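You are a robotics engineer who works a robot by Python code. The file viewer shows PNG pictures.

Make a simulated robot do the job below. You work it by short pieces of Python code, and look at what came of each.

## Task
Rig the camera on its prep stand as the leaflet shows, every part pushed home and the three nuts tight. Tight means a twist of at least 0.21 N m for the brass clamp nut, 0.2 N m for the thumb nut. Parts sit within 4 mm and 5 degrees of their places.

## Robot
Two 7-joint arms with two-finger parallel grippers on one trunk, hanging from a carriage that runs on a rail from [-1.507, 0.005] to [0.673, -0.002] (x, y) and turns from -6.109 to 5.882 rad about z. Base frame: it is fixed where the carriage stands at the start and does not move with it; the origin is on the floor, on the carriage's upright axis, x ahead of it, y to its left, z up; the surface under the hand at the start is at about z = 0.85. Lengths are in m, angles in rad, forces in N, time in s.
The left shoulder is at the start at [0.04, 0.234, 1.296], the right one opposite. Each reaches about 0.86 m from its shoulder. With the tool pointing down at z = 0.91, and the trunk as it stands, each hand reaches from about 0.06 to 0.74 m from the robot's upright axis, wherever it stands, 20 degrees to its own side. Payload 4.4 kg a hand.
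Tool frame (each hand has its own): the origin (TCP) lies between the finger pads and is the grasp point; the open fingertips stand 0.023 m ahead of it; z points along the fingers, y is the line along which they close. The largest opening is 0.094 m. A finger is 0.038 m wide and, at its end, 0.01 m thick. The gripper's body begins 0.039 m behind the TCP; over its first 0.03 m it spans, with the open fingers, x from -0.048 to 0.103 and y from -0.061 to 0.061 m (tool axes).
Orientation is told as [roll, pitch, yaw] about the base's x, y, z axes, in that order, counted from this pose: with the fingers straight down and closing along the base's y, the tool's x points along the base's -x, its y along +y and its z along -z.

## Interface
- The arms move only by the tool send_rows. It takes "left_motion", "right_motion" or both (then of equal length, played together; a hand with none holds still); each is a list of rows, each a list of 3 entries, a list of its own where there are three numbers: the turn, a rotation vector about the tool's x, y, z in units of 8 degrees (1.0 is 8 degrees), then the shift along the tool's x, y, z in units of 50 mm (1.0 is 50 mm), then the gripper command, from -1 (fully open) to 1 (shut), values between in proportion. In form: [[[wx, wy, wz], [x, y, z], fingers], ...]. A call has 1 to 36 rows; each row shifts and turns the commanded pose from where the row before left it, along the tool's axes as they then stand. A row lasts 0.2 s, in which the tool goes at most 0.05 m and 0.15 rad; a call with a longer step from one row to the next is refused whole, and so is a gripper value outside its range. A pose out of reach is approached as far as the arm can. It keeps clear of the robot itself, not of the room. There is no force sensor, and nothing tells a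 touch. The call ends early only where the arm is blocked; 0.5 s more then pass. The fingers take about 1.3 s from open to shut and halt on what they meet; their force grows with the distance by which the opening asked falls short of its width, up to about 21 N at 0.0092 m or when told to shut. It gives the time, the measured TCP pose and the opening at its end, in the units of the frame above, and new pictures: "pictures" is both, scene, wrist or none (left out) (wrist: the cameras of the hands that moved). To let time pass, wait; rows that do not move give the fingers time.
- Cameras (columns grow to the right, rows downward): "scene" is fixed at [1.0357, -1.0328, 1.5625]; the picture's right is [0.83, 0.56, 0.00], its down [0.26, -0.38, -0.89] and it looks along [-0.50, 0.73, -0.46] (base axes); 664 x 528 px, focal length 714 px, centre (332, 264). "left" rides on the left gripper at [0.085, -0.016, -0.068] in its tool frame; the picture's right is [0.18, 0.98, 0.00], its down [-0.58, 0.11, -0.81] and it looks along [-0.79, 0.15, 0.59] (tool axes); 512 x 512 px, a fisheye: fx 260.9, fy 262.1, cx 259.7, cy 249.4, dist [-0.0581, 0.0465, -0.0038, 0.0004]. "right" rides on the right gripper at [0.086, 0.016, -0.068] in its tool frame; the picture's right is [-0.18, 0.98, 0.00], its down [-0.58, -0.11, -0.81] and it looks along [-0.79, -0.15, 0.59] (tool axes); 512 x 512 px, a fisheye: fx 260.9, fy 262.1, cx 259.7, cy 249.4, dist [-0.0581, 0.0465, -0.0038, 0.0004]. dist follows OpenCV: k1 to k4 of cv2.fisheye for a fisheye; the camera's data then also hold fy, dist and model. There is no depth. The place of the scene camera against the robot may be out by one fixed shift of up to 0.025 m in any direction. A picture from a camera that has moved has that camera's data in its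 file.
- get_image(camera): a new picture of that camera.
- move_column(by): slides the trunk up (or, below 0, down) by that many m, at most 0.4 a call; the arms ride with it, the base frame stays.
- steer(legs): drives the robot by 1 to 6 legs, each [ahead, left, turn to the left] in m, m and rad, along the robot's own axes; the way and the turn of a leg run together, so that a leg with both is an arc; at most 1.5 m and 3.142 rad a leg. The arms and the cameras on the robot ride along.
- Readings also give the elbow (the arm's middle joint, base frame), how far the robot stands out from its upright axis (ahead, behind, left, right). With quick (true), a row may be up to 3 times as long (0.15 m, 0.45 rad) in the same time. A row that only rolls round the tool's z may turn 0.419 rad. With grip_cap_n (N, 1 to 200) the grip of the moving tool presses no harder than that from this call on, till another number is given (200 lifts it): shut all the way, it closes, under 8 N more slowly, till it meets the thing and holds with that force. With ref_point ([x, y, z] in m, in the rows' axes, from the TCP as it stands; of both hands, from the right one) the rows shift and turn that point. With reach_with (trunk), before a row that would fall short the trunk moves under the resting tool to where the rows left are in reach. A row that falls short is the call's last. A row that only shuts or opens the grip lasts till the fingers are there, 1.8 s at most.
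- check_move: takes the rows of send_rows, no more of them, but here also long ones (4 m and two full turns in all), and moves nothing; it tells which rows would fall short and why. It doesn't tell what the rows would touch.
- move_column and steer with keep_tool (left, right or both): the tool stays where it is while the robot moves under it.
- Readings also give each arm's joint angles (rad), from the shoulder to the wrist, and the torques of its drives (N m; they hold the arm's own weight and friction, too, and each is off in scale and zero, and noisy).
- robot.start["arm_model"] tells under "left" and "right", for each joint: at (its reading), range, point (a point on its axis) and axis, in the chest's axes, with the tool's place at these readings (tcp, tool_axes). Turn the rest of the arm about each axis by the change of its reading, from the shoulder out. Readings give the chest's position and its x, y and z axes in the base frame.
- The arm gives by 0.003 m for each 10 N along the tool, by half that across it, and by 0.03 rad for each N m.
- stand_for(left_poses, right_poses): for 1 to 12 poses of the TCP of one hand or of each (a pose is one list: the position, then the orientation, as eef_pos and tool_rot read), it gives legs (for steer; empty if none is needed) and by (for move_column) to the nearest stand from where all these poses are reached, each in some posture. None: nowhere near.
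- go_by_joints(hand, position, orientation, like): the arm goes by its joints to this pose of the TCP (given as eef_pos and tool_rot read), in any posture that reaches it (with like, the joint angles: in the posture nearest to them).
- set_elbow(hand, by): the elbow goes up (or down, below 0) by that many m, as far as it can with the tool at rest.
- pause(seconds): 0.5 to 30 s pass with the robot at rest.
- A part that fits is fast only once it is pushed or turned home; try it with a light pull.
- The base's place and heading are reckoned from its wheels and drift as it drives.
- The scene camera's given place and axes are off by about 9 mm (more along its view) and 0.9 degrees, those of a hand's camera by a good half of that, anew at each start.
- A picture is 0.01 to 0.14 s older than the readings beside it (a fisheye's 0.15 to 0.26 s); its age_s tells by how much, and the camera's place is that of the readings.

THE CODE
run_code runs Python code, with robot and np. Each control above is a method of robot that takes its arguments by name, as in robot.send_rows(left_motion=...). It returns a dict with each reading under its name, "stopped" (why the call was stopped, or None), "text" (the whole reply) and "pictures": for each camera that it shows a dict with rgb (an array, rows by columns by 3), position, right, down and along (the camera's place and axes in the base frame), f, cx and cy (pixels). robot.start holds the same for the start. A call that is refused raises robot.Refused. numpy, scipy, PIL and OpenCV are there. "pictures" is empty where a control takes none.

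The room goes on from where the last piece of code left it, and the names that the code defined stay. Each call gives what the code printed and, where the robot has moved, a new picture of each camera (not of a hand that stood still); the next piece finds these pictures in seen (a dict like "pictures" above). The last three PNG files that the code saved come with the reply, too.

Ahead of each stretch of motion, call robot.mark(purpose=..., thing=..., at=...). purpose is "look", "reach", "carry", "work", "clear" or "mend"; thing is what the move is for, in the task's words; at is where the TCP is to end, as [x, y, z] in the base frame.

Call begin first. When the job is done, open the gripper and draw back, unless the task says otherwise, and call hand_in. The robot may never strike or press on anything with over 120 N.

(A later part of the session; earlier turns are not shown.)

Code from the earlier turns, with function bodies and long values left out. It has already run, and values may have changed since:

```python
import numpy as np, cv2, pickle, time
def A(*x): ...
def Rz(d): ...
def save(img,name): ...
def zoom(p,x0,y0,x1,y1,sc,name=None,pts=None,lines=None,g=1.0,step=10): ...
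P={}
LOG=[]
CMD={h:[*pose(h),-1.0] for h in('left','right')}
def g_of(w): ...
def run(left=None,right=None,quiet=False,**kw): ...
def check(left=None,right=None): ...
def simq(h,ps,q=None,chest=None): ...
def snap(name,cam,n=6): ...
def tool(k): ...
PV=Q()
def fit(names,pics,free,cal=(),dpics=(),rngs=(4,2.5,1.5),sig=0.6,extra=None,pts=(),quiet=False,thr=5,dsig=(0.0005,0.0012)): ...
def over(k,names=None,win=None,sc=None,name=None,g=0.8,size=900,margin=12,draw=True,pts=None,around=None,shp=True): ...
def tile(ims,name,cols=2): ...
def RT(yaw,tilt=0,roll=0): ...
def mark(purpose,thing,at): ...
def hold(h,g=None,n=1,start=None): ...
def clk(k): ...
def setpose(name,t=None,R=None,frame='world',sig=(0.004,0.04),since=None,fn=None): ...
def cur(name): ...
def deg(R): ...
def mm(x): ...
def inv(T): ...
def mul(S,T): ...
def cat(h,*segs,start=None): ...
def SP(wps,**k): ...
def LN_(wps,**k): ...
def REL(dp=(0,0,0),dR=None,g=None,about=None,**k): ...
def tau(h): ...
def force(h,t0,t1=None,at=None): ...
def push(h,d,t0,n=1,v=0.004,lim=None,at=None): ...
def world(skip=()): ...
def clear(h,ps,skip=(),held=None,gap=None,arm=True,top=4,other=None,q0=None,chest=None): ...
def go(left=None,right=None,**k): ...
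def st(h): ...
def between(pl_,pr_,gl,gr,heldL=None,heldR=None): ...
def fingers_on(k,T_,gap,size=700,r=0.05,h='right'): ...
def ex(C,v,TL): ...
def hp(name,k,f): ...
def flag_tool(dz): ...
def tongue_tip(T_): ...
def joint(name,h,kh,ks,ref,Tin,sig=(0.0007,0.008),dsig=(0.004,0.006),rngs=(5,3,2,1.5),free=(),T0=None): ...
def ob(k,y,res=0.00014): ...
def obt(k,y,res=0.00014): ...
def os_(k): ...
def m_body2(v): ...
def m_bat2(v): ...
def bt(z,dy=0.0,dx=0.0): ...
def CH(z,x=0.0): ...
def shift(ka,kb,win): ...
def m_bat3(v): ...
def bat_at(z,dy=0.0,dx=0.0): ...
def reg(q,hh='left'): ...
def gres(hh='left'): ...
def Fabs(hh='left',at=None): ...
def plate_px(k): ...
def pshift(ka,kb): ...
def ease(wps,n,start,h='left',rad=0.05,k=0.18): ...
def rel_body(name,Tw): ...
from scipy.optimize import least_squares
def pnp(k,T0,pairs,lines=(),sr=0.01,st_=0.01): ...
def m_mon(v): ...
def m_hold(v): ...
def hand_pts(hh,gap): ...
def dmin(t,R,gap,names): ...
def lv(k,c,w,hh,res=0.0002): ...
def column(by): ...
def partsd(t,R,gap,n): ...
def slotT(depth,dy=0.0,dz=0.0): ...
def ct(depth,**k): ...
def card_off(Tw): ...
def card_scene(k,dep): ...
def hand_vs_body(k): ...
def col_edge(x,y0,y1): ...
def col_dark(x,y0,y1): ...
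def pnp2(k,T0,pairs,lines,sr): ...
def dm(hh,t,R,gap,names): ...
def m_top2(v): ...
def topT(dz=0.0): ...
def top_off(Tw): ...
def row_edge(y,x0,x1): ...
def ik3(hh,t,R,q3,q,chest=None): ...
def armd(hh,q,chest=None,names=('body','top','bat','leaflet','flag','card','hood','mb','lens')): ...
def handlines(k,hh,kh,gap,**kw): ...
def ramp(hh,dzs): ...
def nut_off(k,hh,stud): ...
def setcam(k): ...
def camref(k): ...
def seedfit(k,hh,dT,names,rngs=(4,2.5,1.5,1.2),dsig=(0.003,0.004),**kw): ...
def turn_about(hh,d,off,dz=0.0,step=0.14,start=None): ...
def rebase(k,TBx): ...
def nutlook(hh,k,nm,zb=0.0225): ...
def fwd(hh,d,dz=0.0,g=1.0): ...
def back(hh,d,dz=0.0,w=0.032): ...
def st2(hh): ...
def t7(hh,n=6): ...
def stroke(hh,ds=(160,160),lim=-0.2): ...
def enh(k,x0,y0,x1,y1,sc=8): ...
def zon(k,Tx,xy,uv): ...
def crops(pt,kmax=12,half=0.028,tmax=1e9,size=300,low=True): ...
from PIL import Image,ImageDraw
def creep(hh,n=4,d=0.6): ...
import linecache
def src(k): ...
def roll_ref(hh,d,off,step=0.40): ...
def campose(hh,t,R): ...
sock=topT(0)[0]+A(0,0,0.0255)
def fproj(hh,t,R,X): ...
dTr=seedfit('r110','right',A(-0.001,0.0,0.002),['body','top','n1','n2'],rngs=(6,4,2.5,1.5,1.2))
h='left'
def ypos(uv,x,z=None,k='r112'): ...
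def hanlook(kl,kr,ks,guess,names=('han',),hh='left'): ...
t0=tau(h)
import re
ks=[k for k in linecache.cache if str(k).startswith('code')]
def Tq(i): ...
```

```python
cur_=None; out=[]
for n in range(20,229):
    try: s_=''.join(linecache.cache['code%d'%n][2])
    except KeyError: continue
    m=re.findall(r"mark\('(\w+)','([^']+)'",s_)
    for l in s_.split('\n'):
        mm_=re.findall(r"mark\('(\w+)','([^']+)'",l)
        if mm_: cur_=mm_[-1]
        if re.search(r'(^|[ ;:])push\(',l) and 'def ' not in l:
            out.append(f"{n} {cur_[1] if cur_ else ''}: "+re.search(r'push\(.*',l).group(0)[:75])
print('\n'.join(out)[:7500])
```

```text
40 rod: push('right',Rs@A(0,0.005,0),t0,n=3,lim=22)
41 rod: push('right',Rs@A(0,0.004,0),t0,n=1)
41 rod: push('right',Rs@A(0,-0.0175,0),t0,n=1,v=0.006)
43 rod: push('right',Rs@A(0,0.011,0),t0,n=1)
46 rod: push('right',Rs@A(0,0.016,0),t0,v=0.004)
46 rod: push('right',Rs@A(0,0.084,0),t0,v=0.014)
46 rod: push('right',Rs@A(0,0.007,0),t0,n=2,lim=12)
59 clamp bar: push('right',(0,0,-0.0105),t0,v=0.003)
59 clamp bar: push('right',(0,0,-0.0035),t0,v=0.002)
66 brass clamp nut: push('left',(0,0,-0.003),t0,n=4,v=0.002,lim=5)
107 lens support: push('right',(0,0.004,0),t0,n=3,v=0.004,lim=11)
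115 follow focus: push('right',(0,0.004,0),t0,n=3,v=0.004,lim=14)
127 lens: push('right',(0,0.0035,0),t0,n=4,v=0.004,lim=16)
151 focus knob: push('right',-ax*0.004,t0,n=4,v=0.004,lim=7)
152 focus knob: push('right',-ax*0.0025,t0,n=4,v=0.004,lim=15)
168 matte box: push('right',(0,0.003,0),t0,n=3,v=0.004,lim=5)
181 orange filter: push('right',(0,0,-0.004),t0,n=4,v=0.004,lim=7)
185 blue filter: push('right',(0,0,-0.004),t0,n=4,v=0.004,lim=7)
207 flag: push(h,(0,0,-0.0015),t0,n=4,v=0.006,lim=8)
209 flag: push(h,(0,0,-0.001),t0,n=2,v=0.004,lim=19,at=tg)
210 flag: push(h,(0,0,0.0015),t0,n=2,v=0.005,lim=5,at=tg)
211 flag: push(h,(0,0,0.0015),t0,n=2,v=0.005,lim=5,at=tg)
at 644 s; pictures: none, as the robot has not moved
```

```python
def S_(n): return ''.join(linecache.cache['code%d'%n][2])
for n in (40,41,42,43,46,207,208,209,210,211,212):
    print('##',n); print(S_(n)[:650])
```

```text
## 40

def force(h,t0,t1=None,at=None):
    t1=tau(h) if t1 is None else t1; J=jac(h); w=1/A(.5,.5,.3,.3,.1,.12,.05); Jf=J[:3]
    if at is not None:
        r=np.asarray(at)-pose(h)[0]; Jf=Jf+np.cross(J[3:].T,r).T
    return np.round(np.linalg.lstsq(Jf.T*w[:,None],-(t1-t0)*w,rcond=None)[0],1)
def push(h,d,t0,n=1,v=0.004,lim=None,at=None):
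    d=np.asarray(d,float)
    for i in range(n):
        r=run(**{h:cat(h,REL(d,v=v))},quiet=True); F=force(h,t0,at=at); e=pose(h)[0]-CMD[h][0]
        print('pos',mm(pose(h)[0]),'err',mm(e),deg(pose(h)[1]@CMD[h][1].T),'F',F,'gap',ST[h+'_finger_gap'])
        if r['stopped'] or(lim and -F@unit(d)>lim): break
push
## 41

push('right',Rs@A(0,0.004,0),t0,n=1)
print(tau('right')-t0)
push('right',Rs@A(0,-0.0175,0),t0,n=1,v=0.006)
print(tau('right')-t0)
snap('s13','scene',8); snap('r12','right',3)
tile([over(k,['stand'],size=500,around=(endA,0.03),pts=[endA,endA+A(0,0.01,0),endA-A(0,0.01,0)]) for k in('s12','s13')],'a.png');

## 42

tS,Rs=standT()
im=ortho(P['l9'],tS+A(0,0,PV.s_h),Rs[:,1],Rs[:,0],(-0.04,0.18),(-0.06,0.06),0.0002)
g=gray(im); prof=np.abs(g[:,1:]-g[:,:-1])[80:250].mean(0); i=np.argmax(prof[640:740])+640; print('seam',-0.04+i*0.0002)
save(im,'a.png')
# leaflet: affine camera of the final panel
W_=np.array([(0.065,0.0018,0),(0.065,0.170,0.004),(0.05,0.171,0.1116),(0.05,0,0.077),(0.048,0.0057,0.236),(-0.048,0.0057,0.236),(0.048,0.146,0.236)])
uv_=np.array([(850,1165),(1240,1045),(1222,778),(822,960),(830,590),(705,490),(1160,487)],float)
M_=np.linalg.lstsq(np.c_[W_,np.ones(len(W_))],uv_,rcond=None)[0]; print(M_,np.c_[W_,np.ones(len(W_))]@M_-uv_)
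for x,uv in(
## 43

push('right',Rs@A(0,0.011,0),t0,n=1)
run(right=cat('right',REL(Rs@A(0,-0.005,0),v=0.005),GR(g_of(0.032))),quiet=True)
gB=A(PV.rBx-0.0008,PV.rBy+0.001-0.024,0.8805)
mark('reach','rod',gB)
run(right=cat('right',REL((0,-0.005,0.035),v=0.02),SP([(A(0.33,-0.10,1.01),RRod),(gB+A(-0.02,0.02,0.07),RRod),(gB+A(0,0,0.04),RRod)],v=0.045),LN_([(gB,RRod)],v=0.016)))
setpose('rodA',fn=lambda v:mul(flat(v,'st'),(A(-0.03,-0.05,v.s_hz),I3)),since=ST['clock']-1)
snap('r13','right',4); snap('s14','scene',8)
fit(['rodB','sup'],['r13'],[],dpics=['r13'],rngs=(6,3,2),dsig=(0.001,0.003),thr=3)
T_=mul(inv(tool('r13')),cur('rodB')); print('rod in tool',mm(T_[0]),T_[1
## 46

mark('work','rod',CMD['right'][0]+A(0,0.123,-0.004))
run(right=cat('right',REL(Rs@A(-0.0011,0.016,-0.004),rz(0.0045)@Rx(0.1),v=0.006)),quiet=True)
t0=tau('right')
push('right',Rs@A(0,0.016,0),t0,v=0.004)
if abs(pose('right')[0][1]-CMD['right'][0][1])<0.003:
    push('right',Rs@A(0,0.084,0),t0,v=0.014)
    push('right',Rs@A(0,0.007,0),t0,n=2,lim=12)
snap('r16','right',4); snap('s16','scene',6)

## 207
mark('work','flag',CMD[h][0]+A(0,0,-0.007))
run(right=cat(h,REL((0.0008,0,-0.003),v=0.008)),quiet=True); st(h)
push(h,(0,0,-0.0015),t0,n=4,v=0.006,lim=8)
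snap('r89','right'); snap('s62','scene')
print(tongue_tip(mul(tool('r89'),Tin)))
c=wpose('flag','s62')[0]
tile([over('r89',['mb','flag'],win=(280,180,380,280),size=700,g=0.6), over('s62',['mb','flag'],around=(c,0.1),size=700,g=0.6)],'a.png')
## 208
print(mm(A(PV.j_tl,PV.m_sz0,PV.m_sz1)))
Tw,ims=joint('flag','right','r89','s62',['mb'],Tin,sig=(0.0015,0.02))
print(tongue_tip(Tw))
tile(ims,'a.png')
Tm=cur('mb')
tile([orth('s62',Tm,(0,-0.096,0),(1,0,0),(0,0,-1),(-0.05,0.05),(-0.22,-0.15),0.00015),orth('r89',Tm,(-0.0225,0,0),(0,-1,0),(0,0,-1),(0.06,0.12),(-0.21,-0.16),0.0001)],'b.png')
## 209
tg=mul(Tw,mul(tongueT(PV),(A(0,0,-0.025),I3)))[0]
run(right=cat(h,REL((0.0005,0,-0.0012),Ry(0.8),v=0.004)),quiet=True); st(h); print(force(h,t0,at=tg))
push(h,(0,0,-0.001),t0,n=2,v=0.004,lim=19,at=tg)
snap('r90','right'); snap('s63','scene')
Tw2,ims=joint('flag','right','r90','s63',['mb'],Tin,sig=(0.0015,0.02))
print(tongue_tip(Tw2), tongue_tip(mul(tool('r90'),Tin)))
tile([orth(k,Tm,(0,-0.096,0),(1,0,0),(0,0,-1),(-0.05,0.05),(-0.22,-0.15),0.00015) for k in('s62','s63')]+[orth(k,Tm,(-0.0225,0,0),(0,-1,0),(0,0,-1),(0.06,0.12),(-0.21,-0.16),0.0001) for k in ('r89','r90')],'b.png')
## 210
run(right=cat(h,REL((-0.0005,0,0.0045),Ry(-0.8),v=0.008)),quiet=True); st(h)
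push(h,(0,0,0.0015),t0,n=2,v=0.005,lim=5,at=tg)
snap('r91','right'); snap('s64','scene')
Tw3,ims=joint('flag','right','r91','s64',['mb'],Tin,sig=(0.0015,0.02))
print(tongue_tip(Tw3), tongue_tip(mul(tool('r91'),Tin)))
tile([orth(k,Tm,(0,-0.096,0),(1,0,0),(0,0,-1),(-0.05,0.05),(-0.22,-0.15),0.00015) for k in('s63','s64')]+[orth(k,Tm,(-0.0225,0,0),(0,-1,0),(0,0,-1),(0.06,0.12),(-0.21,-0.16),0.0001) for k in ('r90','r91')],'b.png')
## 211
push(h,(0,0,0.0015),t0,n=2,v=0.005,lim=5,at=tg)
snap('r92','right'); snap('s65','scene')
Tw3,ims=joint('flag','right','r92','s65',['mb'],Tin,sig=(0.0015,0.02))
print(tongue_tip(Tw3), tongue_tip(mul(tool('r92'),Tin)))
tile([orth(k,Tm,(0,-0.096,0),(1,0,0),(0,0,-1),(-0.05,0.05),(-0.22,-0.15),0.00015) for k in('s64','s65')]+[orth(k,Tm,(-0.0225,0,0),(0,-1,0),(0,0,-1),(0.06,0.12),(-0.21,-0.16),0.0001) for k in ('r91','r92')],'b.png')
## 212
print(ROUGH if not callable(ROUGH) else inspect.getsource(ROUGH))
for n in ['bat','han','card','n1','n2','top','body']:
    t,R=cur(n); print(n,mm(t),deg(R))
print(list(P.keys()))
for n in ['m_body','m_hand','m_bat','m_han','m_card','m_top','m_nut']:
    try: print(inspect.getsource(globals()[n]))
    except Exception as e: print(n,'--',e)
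at 644 s; pictures: none, as the robot has not moved
```

```python
def reg(k0,k1,win):
    x0,y0,x1,y1=win
    a=P[k0]['rgb'].astype(np.float32).mean(2); b=P[k1]['rgb'].astype(np.float32).mean(2)
    from scipy.ndimage import map_coordinates,gaussian_filter
    a=gaussian_filter(a,0.7); b=gaussian_filter(b,0.7)
    Y,X=np.mgrid[y0:y1,x0:x1]
    def f(p): return (map_coordinates(b,[Y+p[1],X+p[0]],order=3)*p[2]+p[3]-a[y0:y1,x0:x1]).ravel()
    o=least_squares(f,[0,0,1,0],loss='soft_l1',f_scale=3); return np.round(o.x[:2],2)
for k0,k1 in (('r115','r116'),('r116','r117')):
    print(k0,k1,'plate',reg(k0,k1,(378,170,460,192)),'nut',reg(k0,k1,(382,192,410,216)),'post edge',reg(k0,k1,(436,198,451,207)),'grip',reg(k0,k1,(418,238,438,275)),'finger',reg(k0,k1,(444,218,480,250)))
for k0,k1 in (('s112','s113'),): print(k0,k1,'body',reg(k0,k1,(350,170,378,215)),'han socket',reg(k0,k1,(326,124,344,146)))
snap('s114','scene'); print('s113 s114 body',reg('s113','s114',(350,170,378,215)),'han socket',reg('s113','s114',(326,124,344,146)))
print('battery l68-l70: body',reg('l68','l70',(20,230,130,290)),'bat',reg('l68','l70',(200,240,330,310)))
print('s76-s77 body',reg('s76','s77',(350,170,378,215)),'bat low',reg('s76','s77',(388,184,397,203)),'bat top',reg('s76','s77',(372,149,385,158)))
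print('s86-s88 body',reg('s86','s88',(350,170,376,215)),'card low',reg('s86','s88',(379,196,393,205)))
print('s88-s102 body',reg('s88','s102',(350,170,376,215)),'card low',reg('s88','s102',(379,196,393,205)))
tile([zoom(P[k],20,100,490,340,2) for k in ('l68','l69','l70')],'a.png',1)
```

```text
r115 r116 plate [ 0.09 -0.03] nut [0.04 0.19] post edge [0. 0.] grip [0.64 0.  ] finger [ 0.47 -0.14]
r116 r117 plate [ 0.12 -0.49] nut [ 0.24 -0.44] post edge [ 0.   -0.24] grip [ 0.46 -0.62] finger [ 0.67 -0.56]
s112 s113 body [-0.01  0.01] han socket [0. 0.]
s113 s114 body [-0. -0.] han socket [0. 0.]
battery l68-l70: body [0.17 0.32] bat [ 0.21 -1.2 ]
s76-s77 body [0. 0.] bat low [ 0. -0.] bat top [ 0.   -0.04]
s86-s88 body [ 0.   -0.03] card low [-0.  0.]
s88-s102 body [0.02 0.12] card low [-0.15  0.18]
at 644 s; pictures: a.png
```

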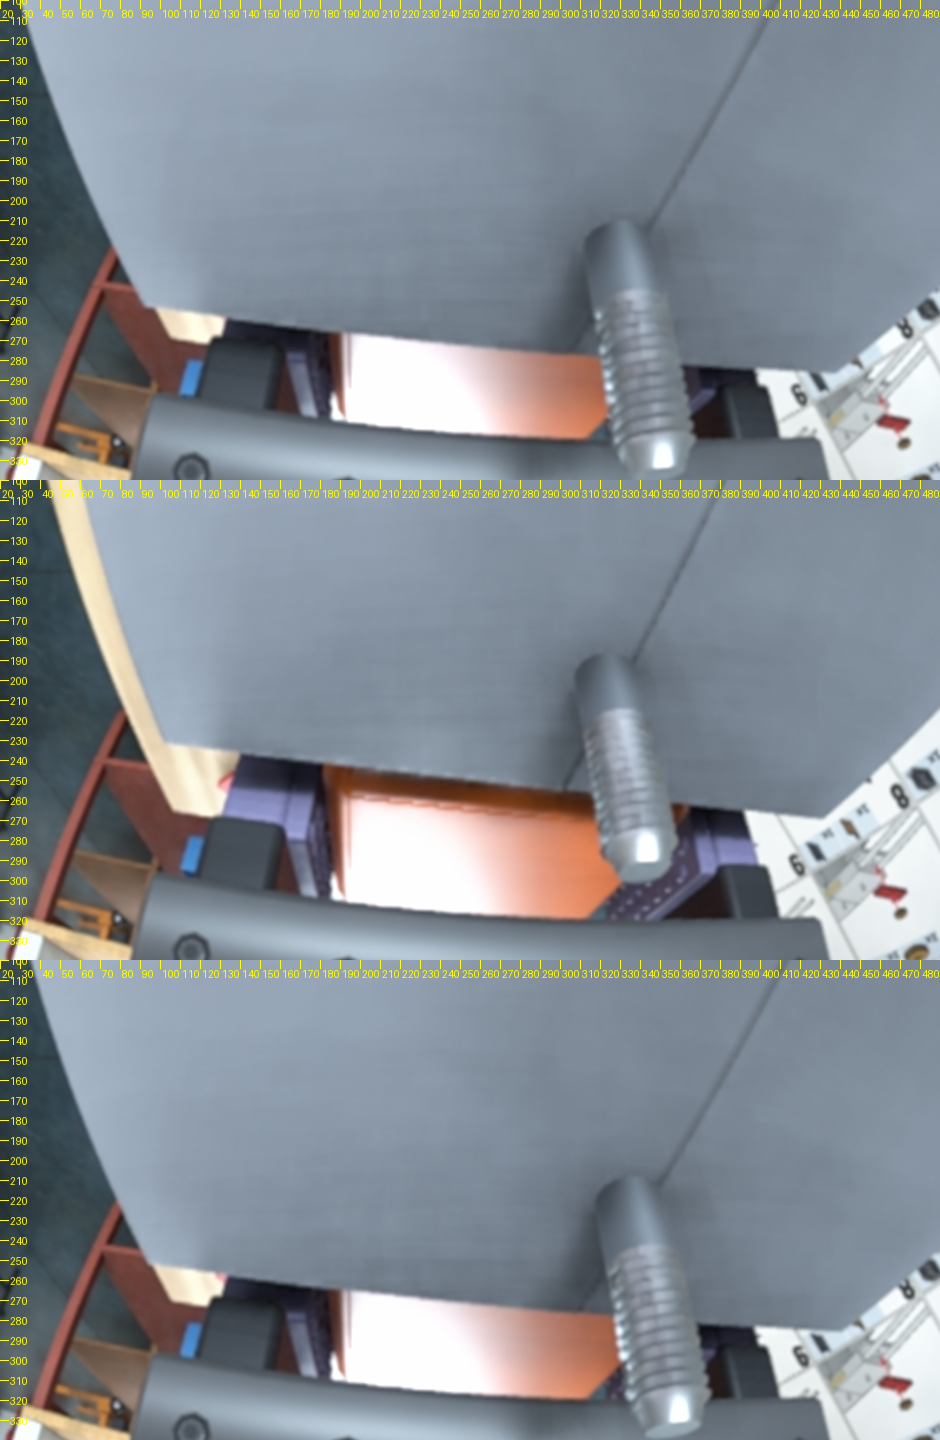

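```python
Th2=(A(sock[0],sock[1],sock[2]-0.0177),Rz(-0.34)); setpose('han',*Th2,sig=(0.001,0.005),since=clk('r117')-0.05)
hs=Th2[0]+Th2[1]@A(0,PV.h_sy,PV.h_s1); print('handle socket top',mm(hs))
P['r117']['tool']=P['r112']['tool']; P['r117']['d']=P['r112']['d'].copy(); setcam('r117')
fit(['body','top','n1','n2'],['r117'],[],dpics=['r117'],rngs=(2,1.2),dsig=(0.002,0.003),quiet=True)
save(over('r117',['top','n1','n2','han'],win=(340,170,512,310),size=1000),'a.png')
Tm=cur('mon'); print(Tm[0],deg(Tm[1]))
ims=[]
for s_,k,uv,rad,el,L in crops(Tm[0]+A(0,0,0.05),12,half=0.085,tmax=700):
    x0,y0,x1,y1=[int(round(q_)) for q_ in (uv[0]-rad,uv[1]-rad,uv[0]+rad,uv[1]+rad)]
    im=Image.fromarray(np.clip(P[k]['rgb'][y0:y1,x0:x1],0,255).astype(np.uint8)).resize((330,330),Image.BICUBIC); ImageDraw.Draw(im).text((3,3),f'{k} el{el:.0f} L{L:.2f}',fill=(255,0,0)); ims.append(np.array(im))
tile(ims,'b.png',4)
tile([lv('l4',(0.125,0.065),0.095,0.095,0.0002), lv('l3',(0.125,0.065),0.095,0.095,0.0002)],'c.png',2)
```

```text
handle socket top [ 304.3   68.1 1176.6]
[0.3072 0.4412 0.8515] [ 0.    0.   -0.14]
at 644 s; pictures: a.png, b.png, c.png
```

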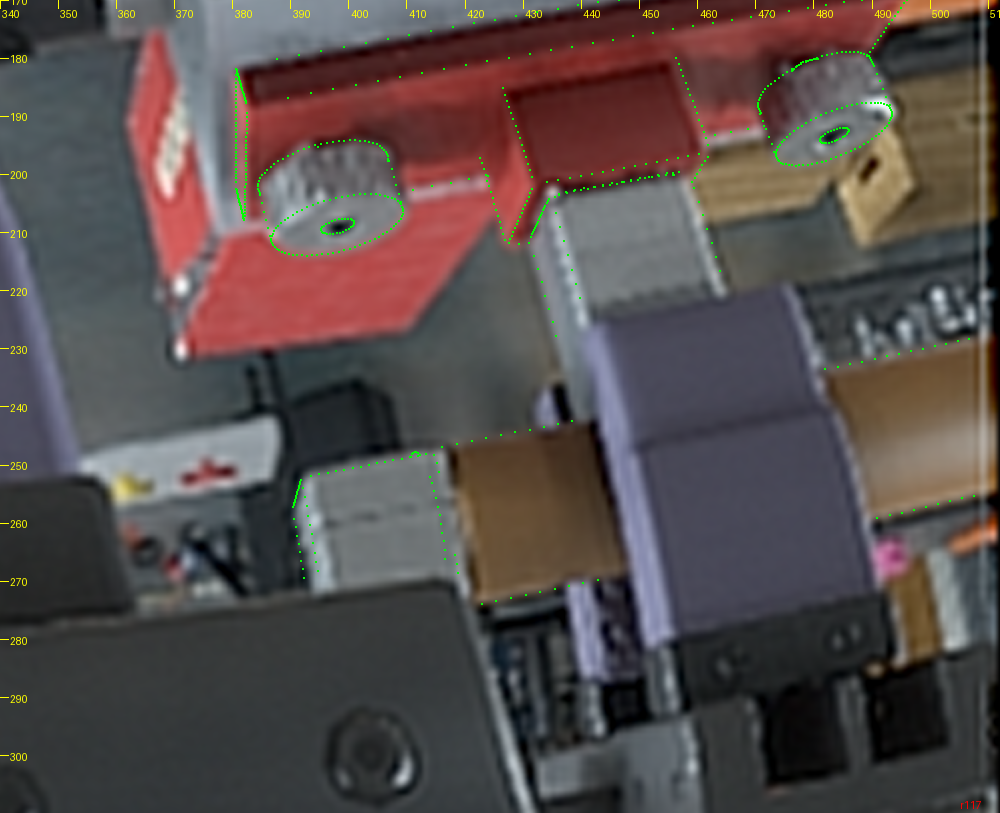

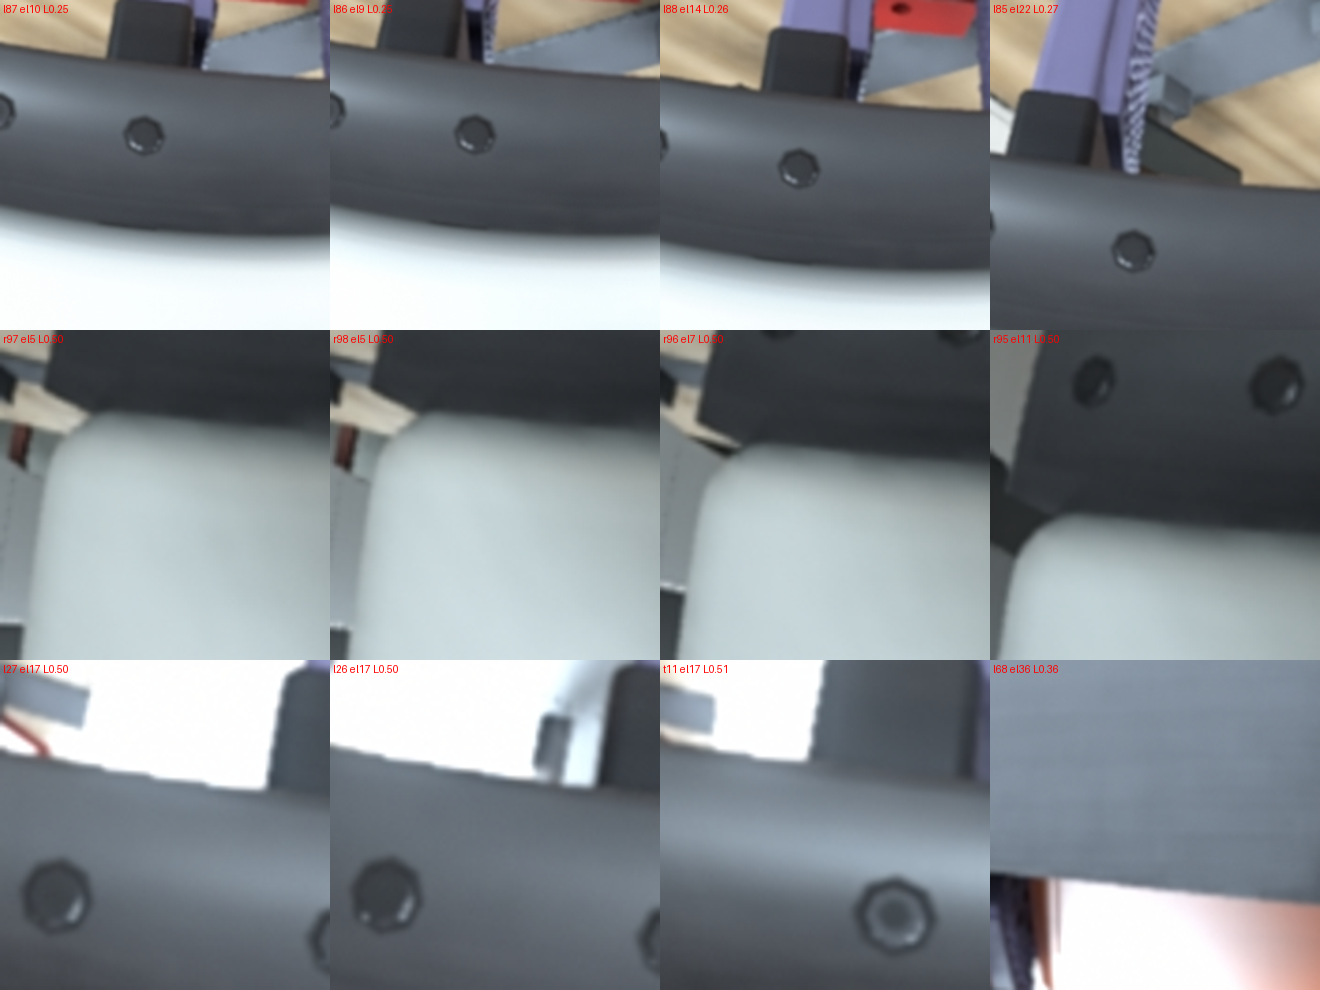

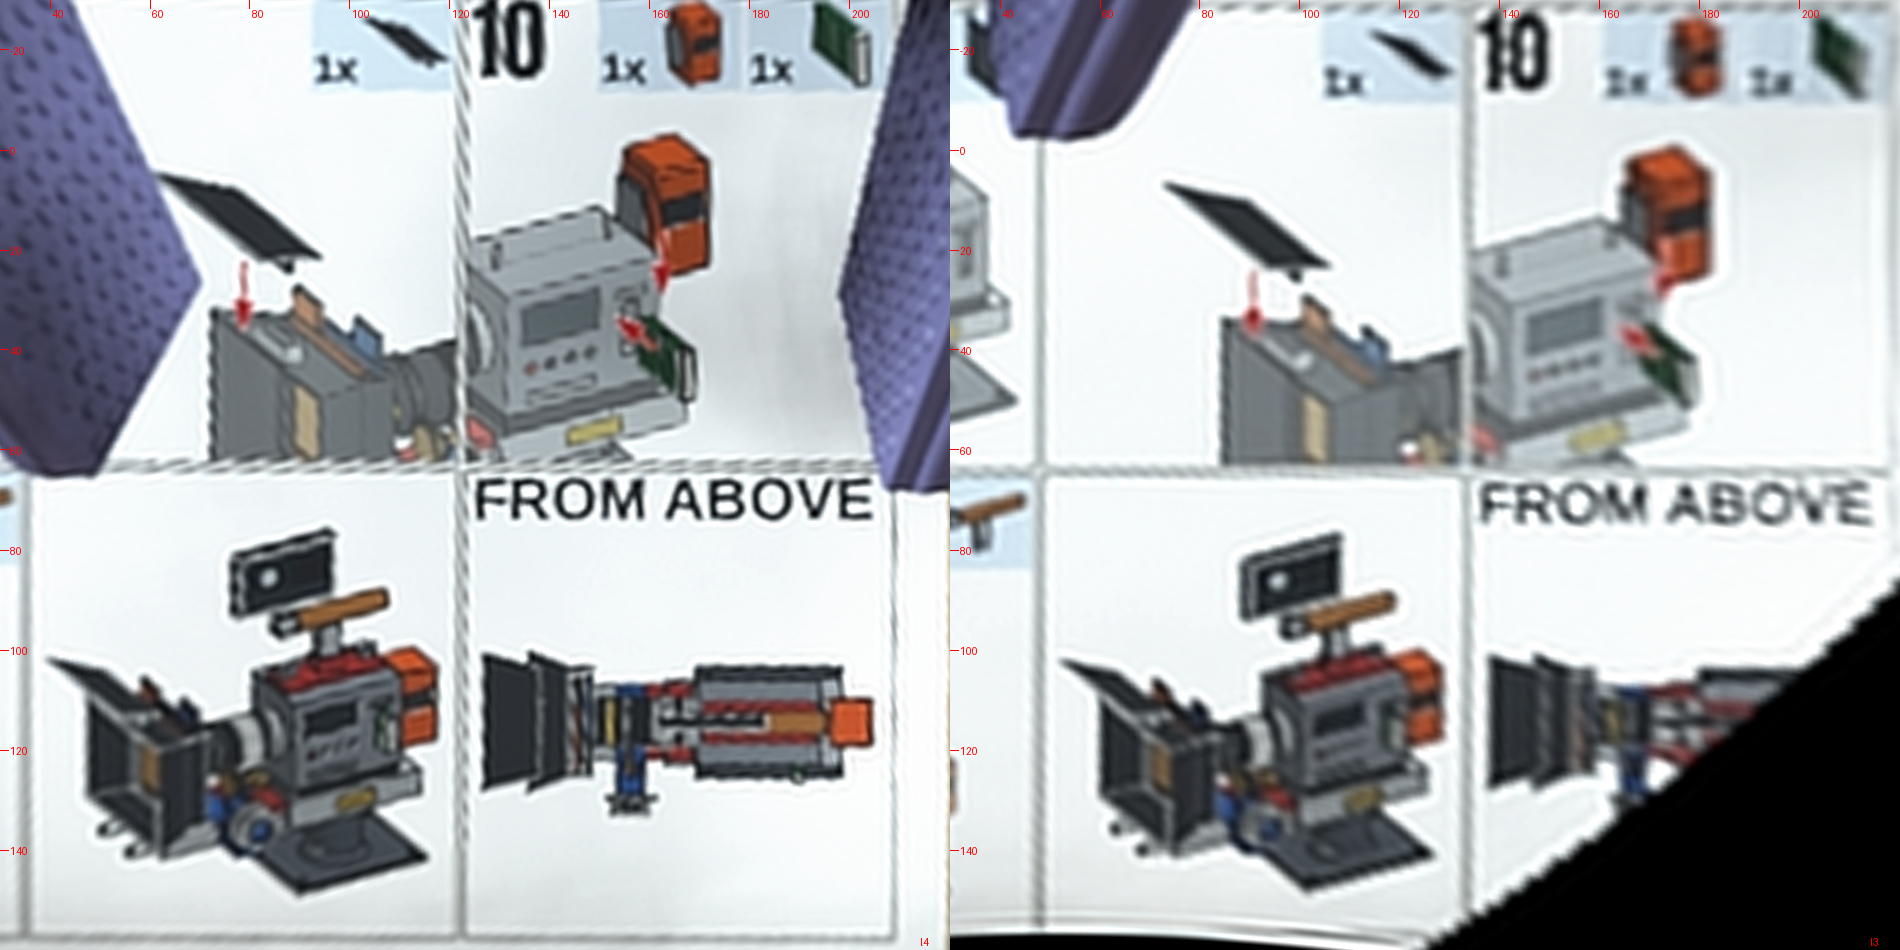

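```python
for t_,y_,tl in ((A(0.165,-0.005,1.185),-12,35),(A(0.16,-0.005,1.19),-20,32),(A(0.165,-0.005,1.19),-25,30)):
    print(t_,y_,tl,fproj('right',t_,RT(y_,tl),hs),fproj('right',t_,RT(y_,tl),hs+A(0,0,0.035)),fproj('right',t_,RT(y_,tl),hs+A(0,-0.0635,0.035)),fproj('right',t_,RT(y_,tl),sock))
parkR2=A(0.165,-0.005,1.185); RP2=RT(-17,35)
print(fproj('right',parkR2,RP2,hs),fproj('right',parkR2,RP2,hs+A(0,0,0.035)))
RM=RT(-90.14,0); gM=Tm[0]+A(0,0,0.108-0.024); cM=A(0.004,0.002,0.002)
hovM=gM+A(0,0,0.062)-cM
t_,R_,g_=CMD['left']; s1=(t_+A(0,0,-0.002),R_,g_of(0.046))
pl=cat('left',SP([(s1[0]+A(0,0,0.05),R_,g_of(0.046)),(A(0.305,0.25,1.235),RM,g_of(0.046)),(A(0.31,0.40,1.15),RM,g_of(0.046)),(hovM+A(0,0,0.04),RM,g_of(0.046)),(hovM,RM,g_of(0.046))],v=0.035,rad=0.04),start=s1)
pr=ease([(parkR2,RP2,CMD['right'][2])],8,CMD['right'],h='right')
print(len(pl)); clear('left',pl,top=7); clear('right',pr,top=4)
prr=hold('right',n=4)+pr; prr+=hold('right',n=len(pl)-len(prr),start=pr[-1])
between(pl,prr,0.046,0.034)
c=check(left=[s1]+pl+cat('left',REL((0,0,-0.062),v=0.03),start=pl[-1])); c=check(right=pr)
o=simq('left',pl+cat('left',REL((0,0,-0.062),v=0.03),start=pl[-1])); Wd=world(); print(np.round(o[-1][0],2),armd('left',o[-1][0]))
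```

```text
[ 0.165 -0.005  1.185] -12 35 (array([388., 224.]), 0.251) (array([392., 261.]), 0.251) (array([327., 268.]), 0.25) (array([429., 154.]), 0.278)
[ 0.16  -0.005  1.19 ] -20 32 (array([408., 222.]), 0.249) (array([413., 260.]), 0.247) (array([348., 268.]), 0.25) (array([448., 149.]), 0.275)
[ 0.165 -0.005  1.19 ] -25 30 (array([422., 222.]), 0.239) (array([427., 263.]), 0.236) (array([360., 272.]), 0.241) (array([462., 144.]), 0.265)
(array([401., 222.]), 0.247) (array([405., 260.]), 0.246)
15
left [('han/hand', 7.3, 0), ('mon/hand', 16.2, 14), ('top/hand', 59.5, 0), ('n1/hand', 68.2, 0), ('n2/hand', 68.8, 0), ('body/hand', 72.2, 0), ('holder/hand', 98.4, 14)] ik 0.0 [ 0.6   1.06 -1.68  1.49  0.96 -0.63 -0.8 ]
right [('fo/hand', 96.1, 0), ('mb/hand', 96.8, 0), ('fb/hand', 100.1, 0), ('hood/hand', 101.1, 0)] ik 0.0 [ 0.02  0.24 -1.47  2.16 -0.61 -1.98  1.53]
between [96, 112, 140, 169, 198, 221, 243, 269, 295, 321, 335, 343, 353, 360, 362]
every row is in reach
every row is in reach
[ 0.55  0.91 -1.7   1.22  1.05 -0.52 -0.9 ] ((139, 'bat'), array([ 170.8,  509.9, 1386. ]))
at 644 s; pictures: scene
```

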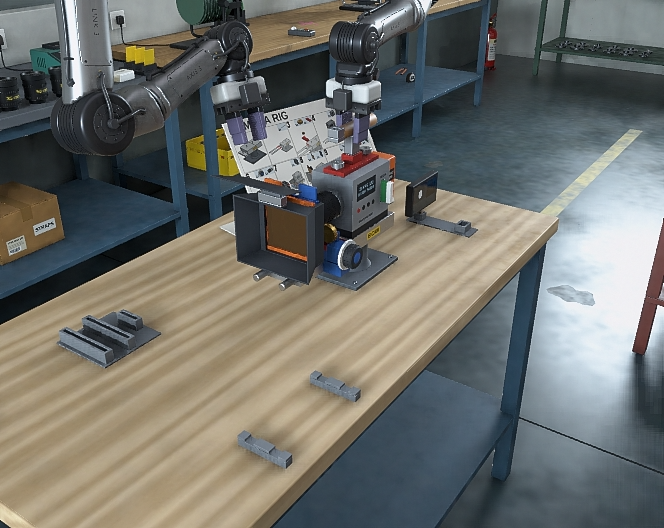

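```python
mark('clear','handle',s1[0]+A(0,0,0.05))
run(left=[(s1[0],s1[1],1.0),s1],quiet=True); st2('left')
mark('reach','monitor',gM)
r=go(left=pl,right=prr)
snap('l130','left'); snap('r118','right'); snap('s115','scene')
dT=seedfit('l130','left',cM,['mon','holder'],rngs=(10,7,4,2.5,1.5,1.2),dsig=(0.004,0.004)); print(mm(dT))
Ti=mul(inv(tool('l130')),cur('mon')); print('monitor in tool',mm(Ti[0]),deg(Ti[1]@RT(-90,0)))
save(over('l130',['mon','holder'],win=(120,0,512,330),size=900),'a.png')
dTr=seedfit('r118','right',dTr,['body','top','n1','n2'],rngs=(6,4,2.5,1.5,1.2)); print(mm(dTr))
save(over('r118',['body','top','n1','n2','han'],win=(340,110,512,270),size=1000),'b.png')
```

```text
[ 305.1  124.5 1162.3] err [ 5.6 -2.   1.6] [-0.17  0.16  0.16] q7 -0.072 q3 -1.606 tau7 -0.04 gap 0.0463 t 644.8
t 648.4 chest [0.0005, -0.0016, 1.6038]
left pos [0.3051 0.4356 0.9944] err mm [ 1.9 -3.6 -1.1] deg [-0.06  0.4   0.01] gap 0.0463 
   q [0.595, 1.054, -1.66, 1.485, 0.974, -0.648, -0.813] tau [9.11, 11.99, 7.49, 0.94, -0.17, 0.04, 0.02] elbow [0.1559, 0.5464, 1.4301]
right pos [ 0.1655 -0.0069  1.1862] err mm [ 0.5 -1.9  1.2] deg [0.09 0.14 0.07] gap 0.0336 
   q [0.049, 0.244, -1.501, 2.169, -0.586, -2.0, 1.56] tau [2.1, -2.67, 0.57, 6.74, -0.46, -0.04, 0.06] elbow [0.0585, -0.2942, 1.2356]

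l130 [ 1.4 -2.8 -2.5 -6.4 -2.7  3.6]; n {'l130': 115} rms 0.52
[ 5.4 -0.8 -0.5]
monitor in tool [  4.2  -1.  143.5] [-0.16  0.58  0.17]

r118 [-0.4 -0.2  2.7  0.   3.3 -3.1]; n {'r118': 249} rms 0.53
[0.9 1.9 2.7]
at 648 s; pictures: scene, right, left, a.png, b.png
```

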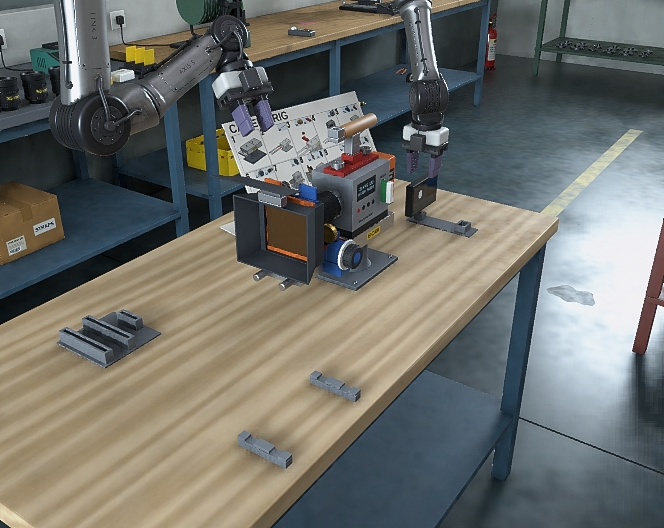

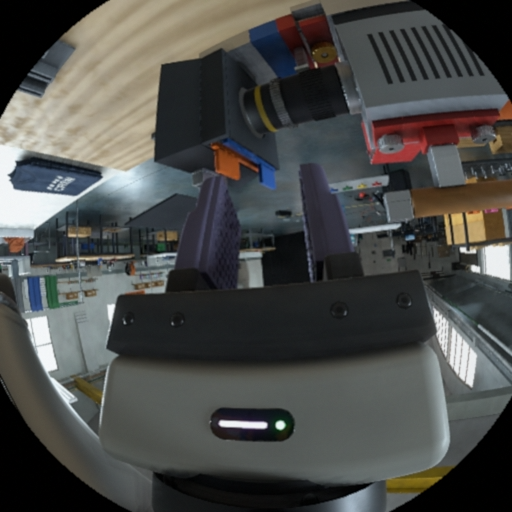

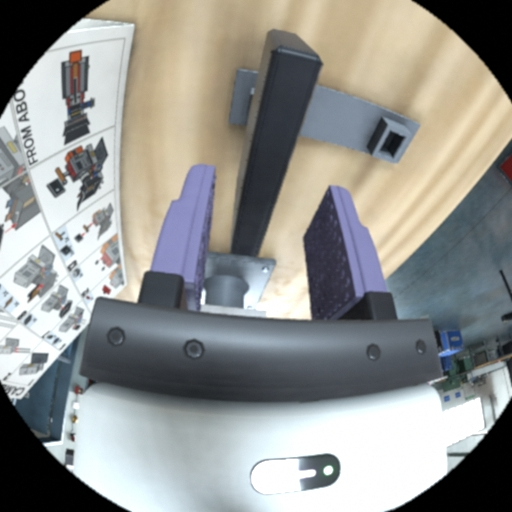

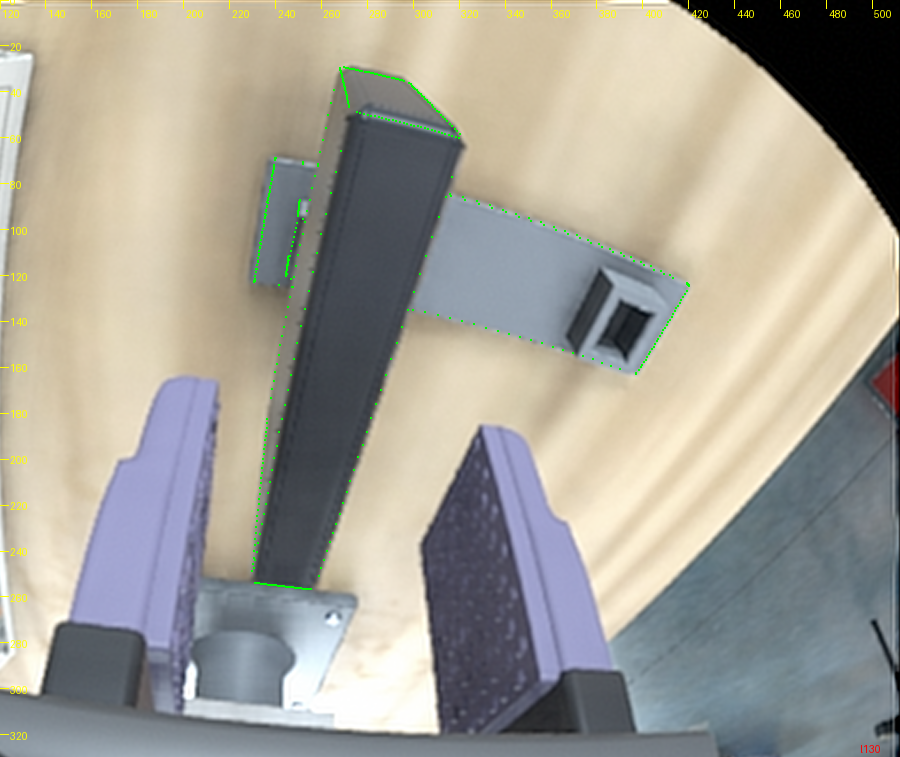

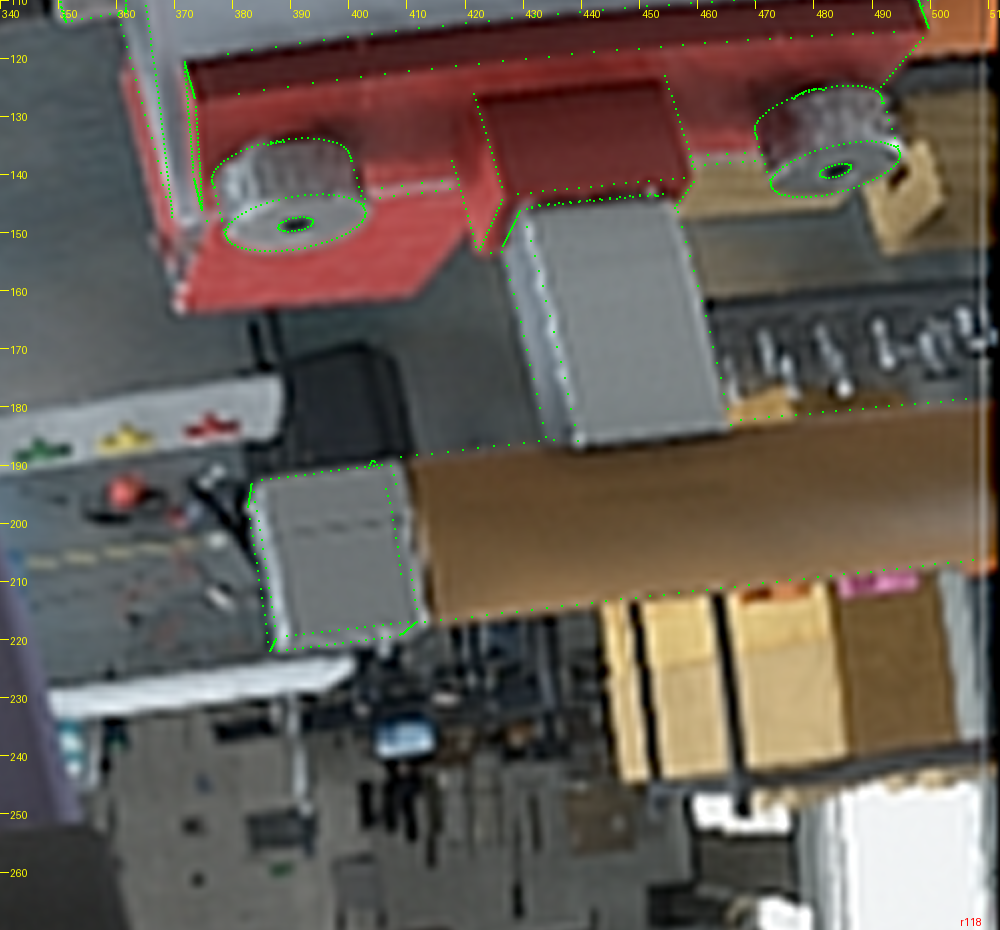

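```python
h='left'; t_,R_,g_=CMD[h]
tgt=t_+R_@A(0.0042,-0.0016,0.0595)
r=go(left=cat(h,LN_([(t_+R_@A(0.0042,-0.0016,0.018),R_,g_of(0.044))],v=0.018),LN_([(tgt,R_,g_of(0.034))],v=0.014)),quiet=True); st2(h)
snap('l131','left'); snap('s116','scene')
dT=seedfit('l131','left',dT,['mon','holder'],rngs=(10,7,4,2.5,1.5,1.2),dsig=(0.004,0.004)); print(mm(dT))
Ti=mul(inv(tool('l131')),cur('mon')); print('monitor in tool',mm(Ti[0]),deg(Ti[1]@RT(-90,0)))
save(over('l131',['mon','holder'],win=(140,0,460,330),size=800),'a.png')
```

```text
[302.8 442.  936.7] err [ 1.1 -1.4  0.7] [-0.17  0.4   0.07] q7 -0.915 q3 -1.707 tau7 0.04 gap 0.0343 t 649.8

l131 [ 1.5  0.6  2.2 -2.4 -2.3  2.9]; n {'l131': 71} rms 0.37
[ 6.9 -0.1  1.7]
monitor in tool [-1.5 -1.  86.2] [-0.19  0.38  0.17]
at 650 s; pictures: scene, left, a.png
```

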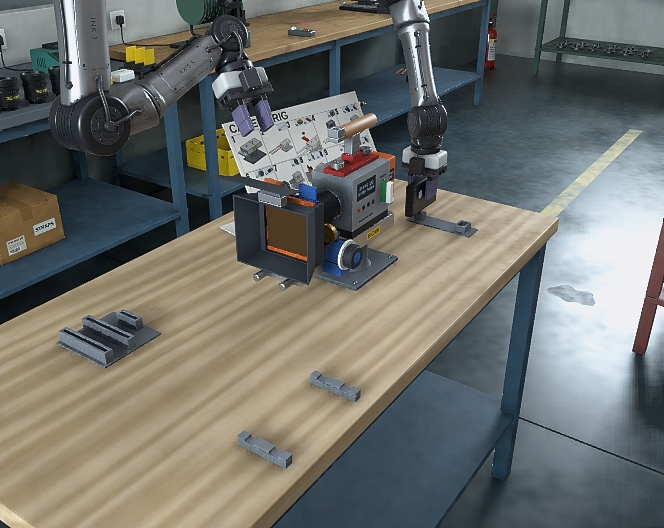

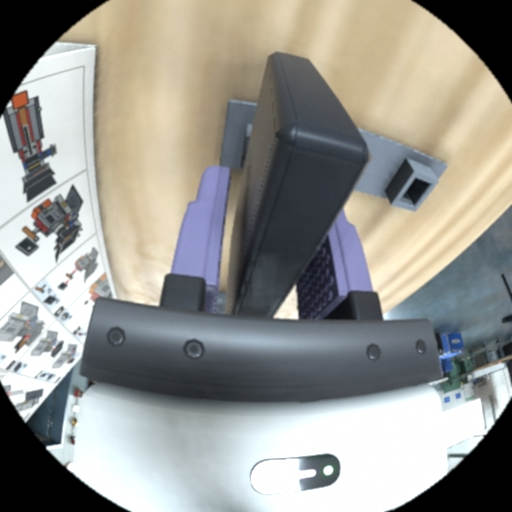

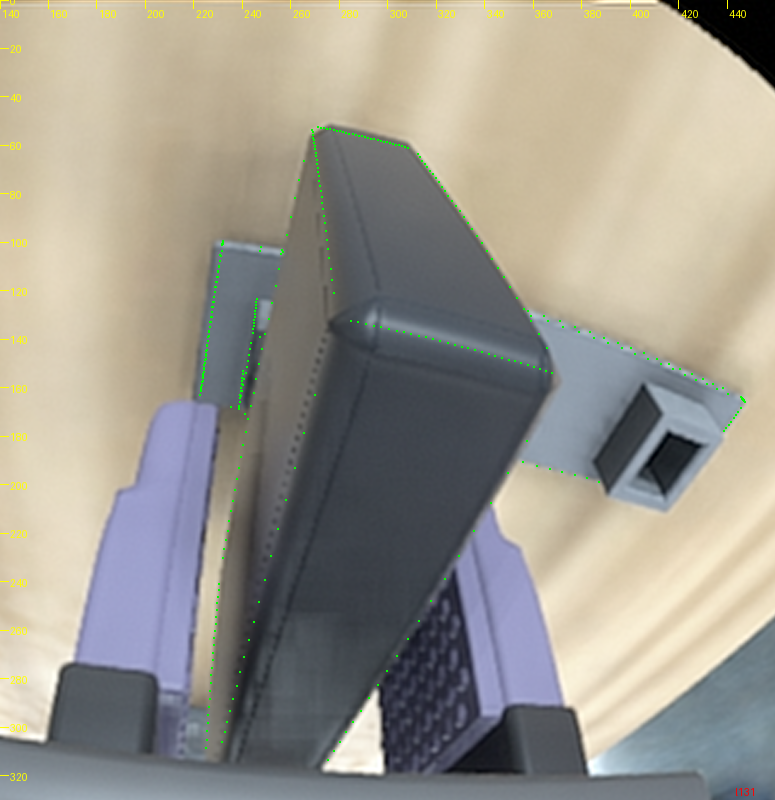

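```python
t_,R_,g_=CMD[h]
run(left=[(t_+R_@A(0,-0.001,0),R_,g_of(0.028))],quiet=True)
go(left=hold(h,1.0),quiet=True); st2(h)
snap('l132','left'); t0=tau(h)
mark('carry','monitor',hs+A(0,0,0.07))
go(left=ramp(h,[0.002,0.004,0.004]),quiet=True); st(h)
if force(h,t0)[2]>-9:
    go(left=ramp(h,[0.005,0.007,0.008,0.006]),quiet=True); st(h)
snap('l133','left'); snap('s117','scene')
tile([zoom(P['l132'],200,20,400,330,2),zoom(P['l133'],200,20,400,330,2),zoom(P['s117'],395,145,455,230,7)],'a.png',3)
```

```text
[302.9 441.6 936.8] err [ 2.2 -1.8  0.8] [-0.17  0.11  0.07] q7 -0.906 q3 -1.705 tau7 -0.01 gap 0.0198 t 651.8
z [304.6 441.5 945.2] err [ 3.9 -1.9 -0.8] [-0.11  0.    0.07] F [ 0.7  0.9 -2.9] q7 -0.88 tau7 -0.01 gap 0.0198 t 652.8
z [304.2 440.9 974. ] err [ 3.5 -2.5  2. ] [-0.17  0.4   0.13] F [-2.4  0.3 -1.8] q7 -0.841 tau7 0.01 gap 0.0198 t 654.2
at 654 s; pictures: scene, left, a.png
```

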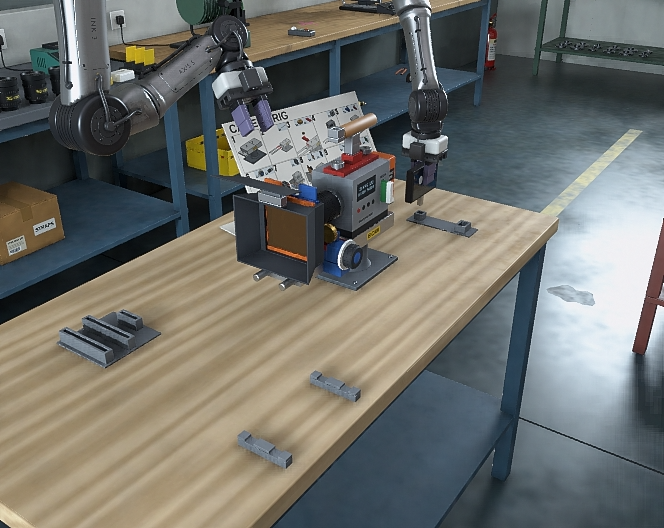

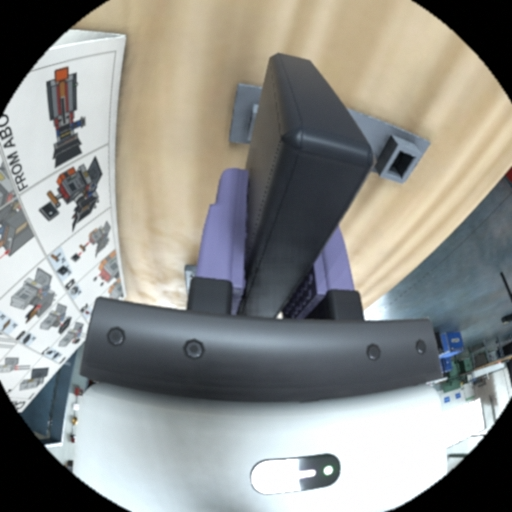

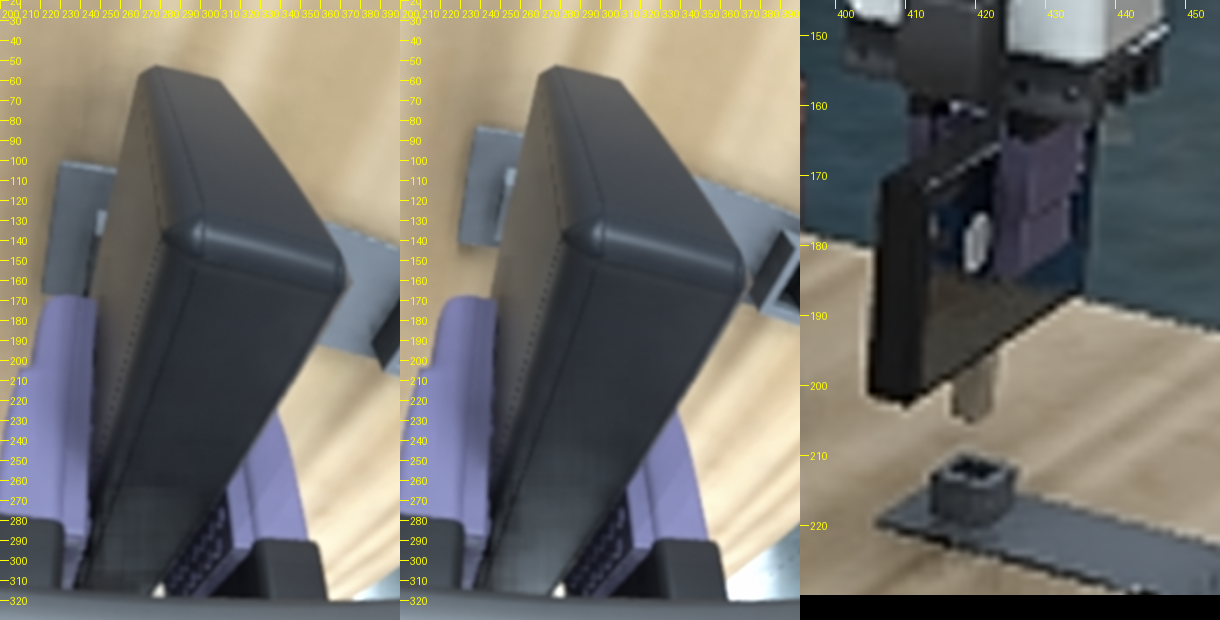

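```python
PV['o_t']=0.0102
f=setpose('mon',A(-0.0015,0.0008,0.0862),RT(-90,0).T,frame='left',sig=(0.0012,0.005),since=clk('l132')-0.05)
fit(['mon'],['l133'],[f],rngs=(5,3,2,1.2),quiet=True); Ti=cur('mon'); print('monitor in tool',mm(Ti[0]),deg(Ti[1]@RT(-90,0)))
Tgoal=(hs+A(0,0.001,0.009-0.003),Rz(-0.34)); Tt_=mul(Tgoal,inv(Ti))
cL=A(0.006,0.0015,0.003)
hovN=Tt_[0]-cL; RHo=RT(-90.34,0); print(mm(hovN),deg(Tt_[1]@RHo.T))
t_,R_,g_=CMD[h]
pl=ease([(A(t_[0]+0.004,t_[1]-0.01,1.13),R_,1),(A(0.304,0.33,1.275),RHo,1),(hovN+A(0,0.12,0.022),RHo,1),(hovN+A(0,0.015,0.018),RHo,1),(hovN,RHo,1)],30,CMD[h],rad=0.06)
print([round(np.linalg.norm(b[0]-a[0])*1000) for a,b in zip([CMD[h]]+pl,pl)])
clear('left',pl,held='mon',gap=0.02,top=6,other=CMD['right'])
c=check(left=pl)
```

```text
monitor in tool [-0.8 -0.9 86. ] [-0.08  0.46 -0.13]
[ 299.3   69.1 1265.6] [-0.46  0.09 -0.13]
[6, 9, 13, 16, 19, 24, 24, 24, 23, 23, 24, 24, 24, 24, 24, 23, 20, 23, 24, 24, 24, 24, 24, 24, 24, 19, 17, 11, 9, 6]
left [('han/held', 5.9, 29), ('holder/held', 20.5, 0), ('table/held', 44.0, 0), ('han/hand', 66.0, 29), ('n2/held', 74.2, 29), ('body/held', 74.4, 29)] ik 0.0 [ 0.94  0.53 -1.54  2.28  0.97 -1.69  0.12]
every row is in reach
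at 654 s; pictures: scene
```

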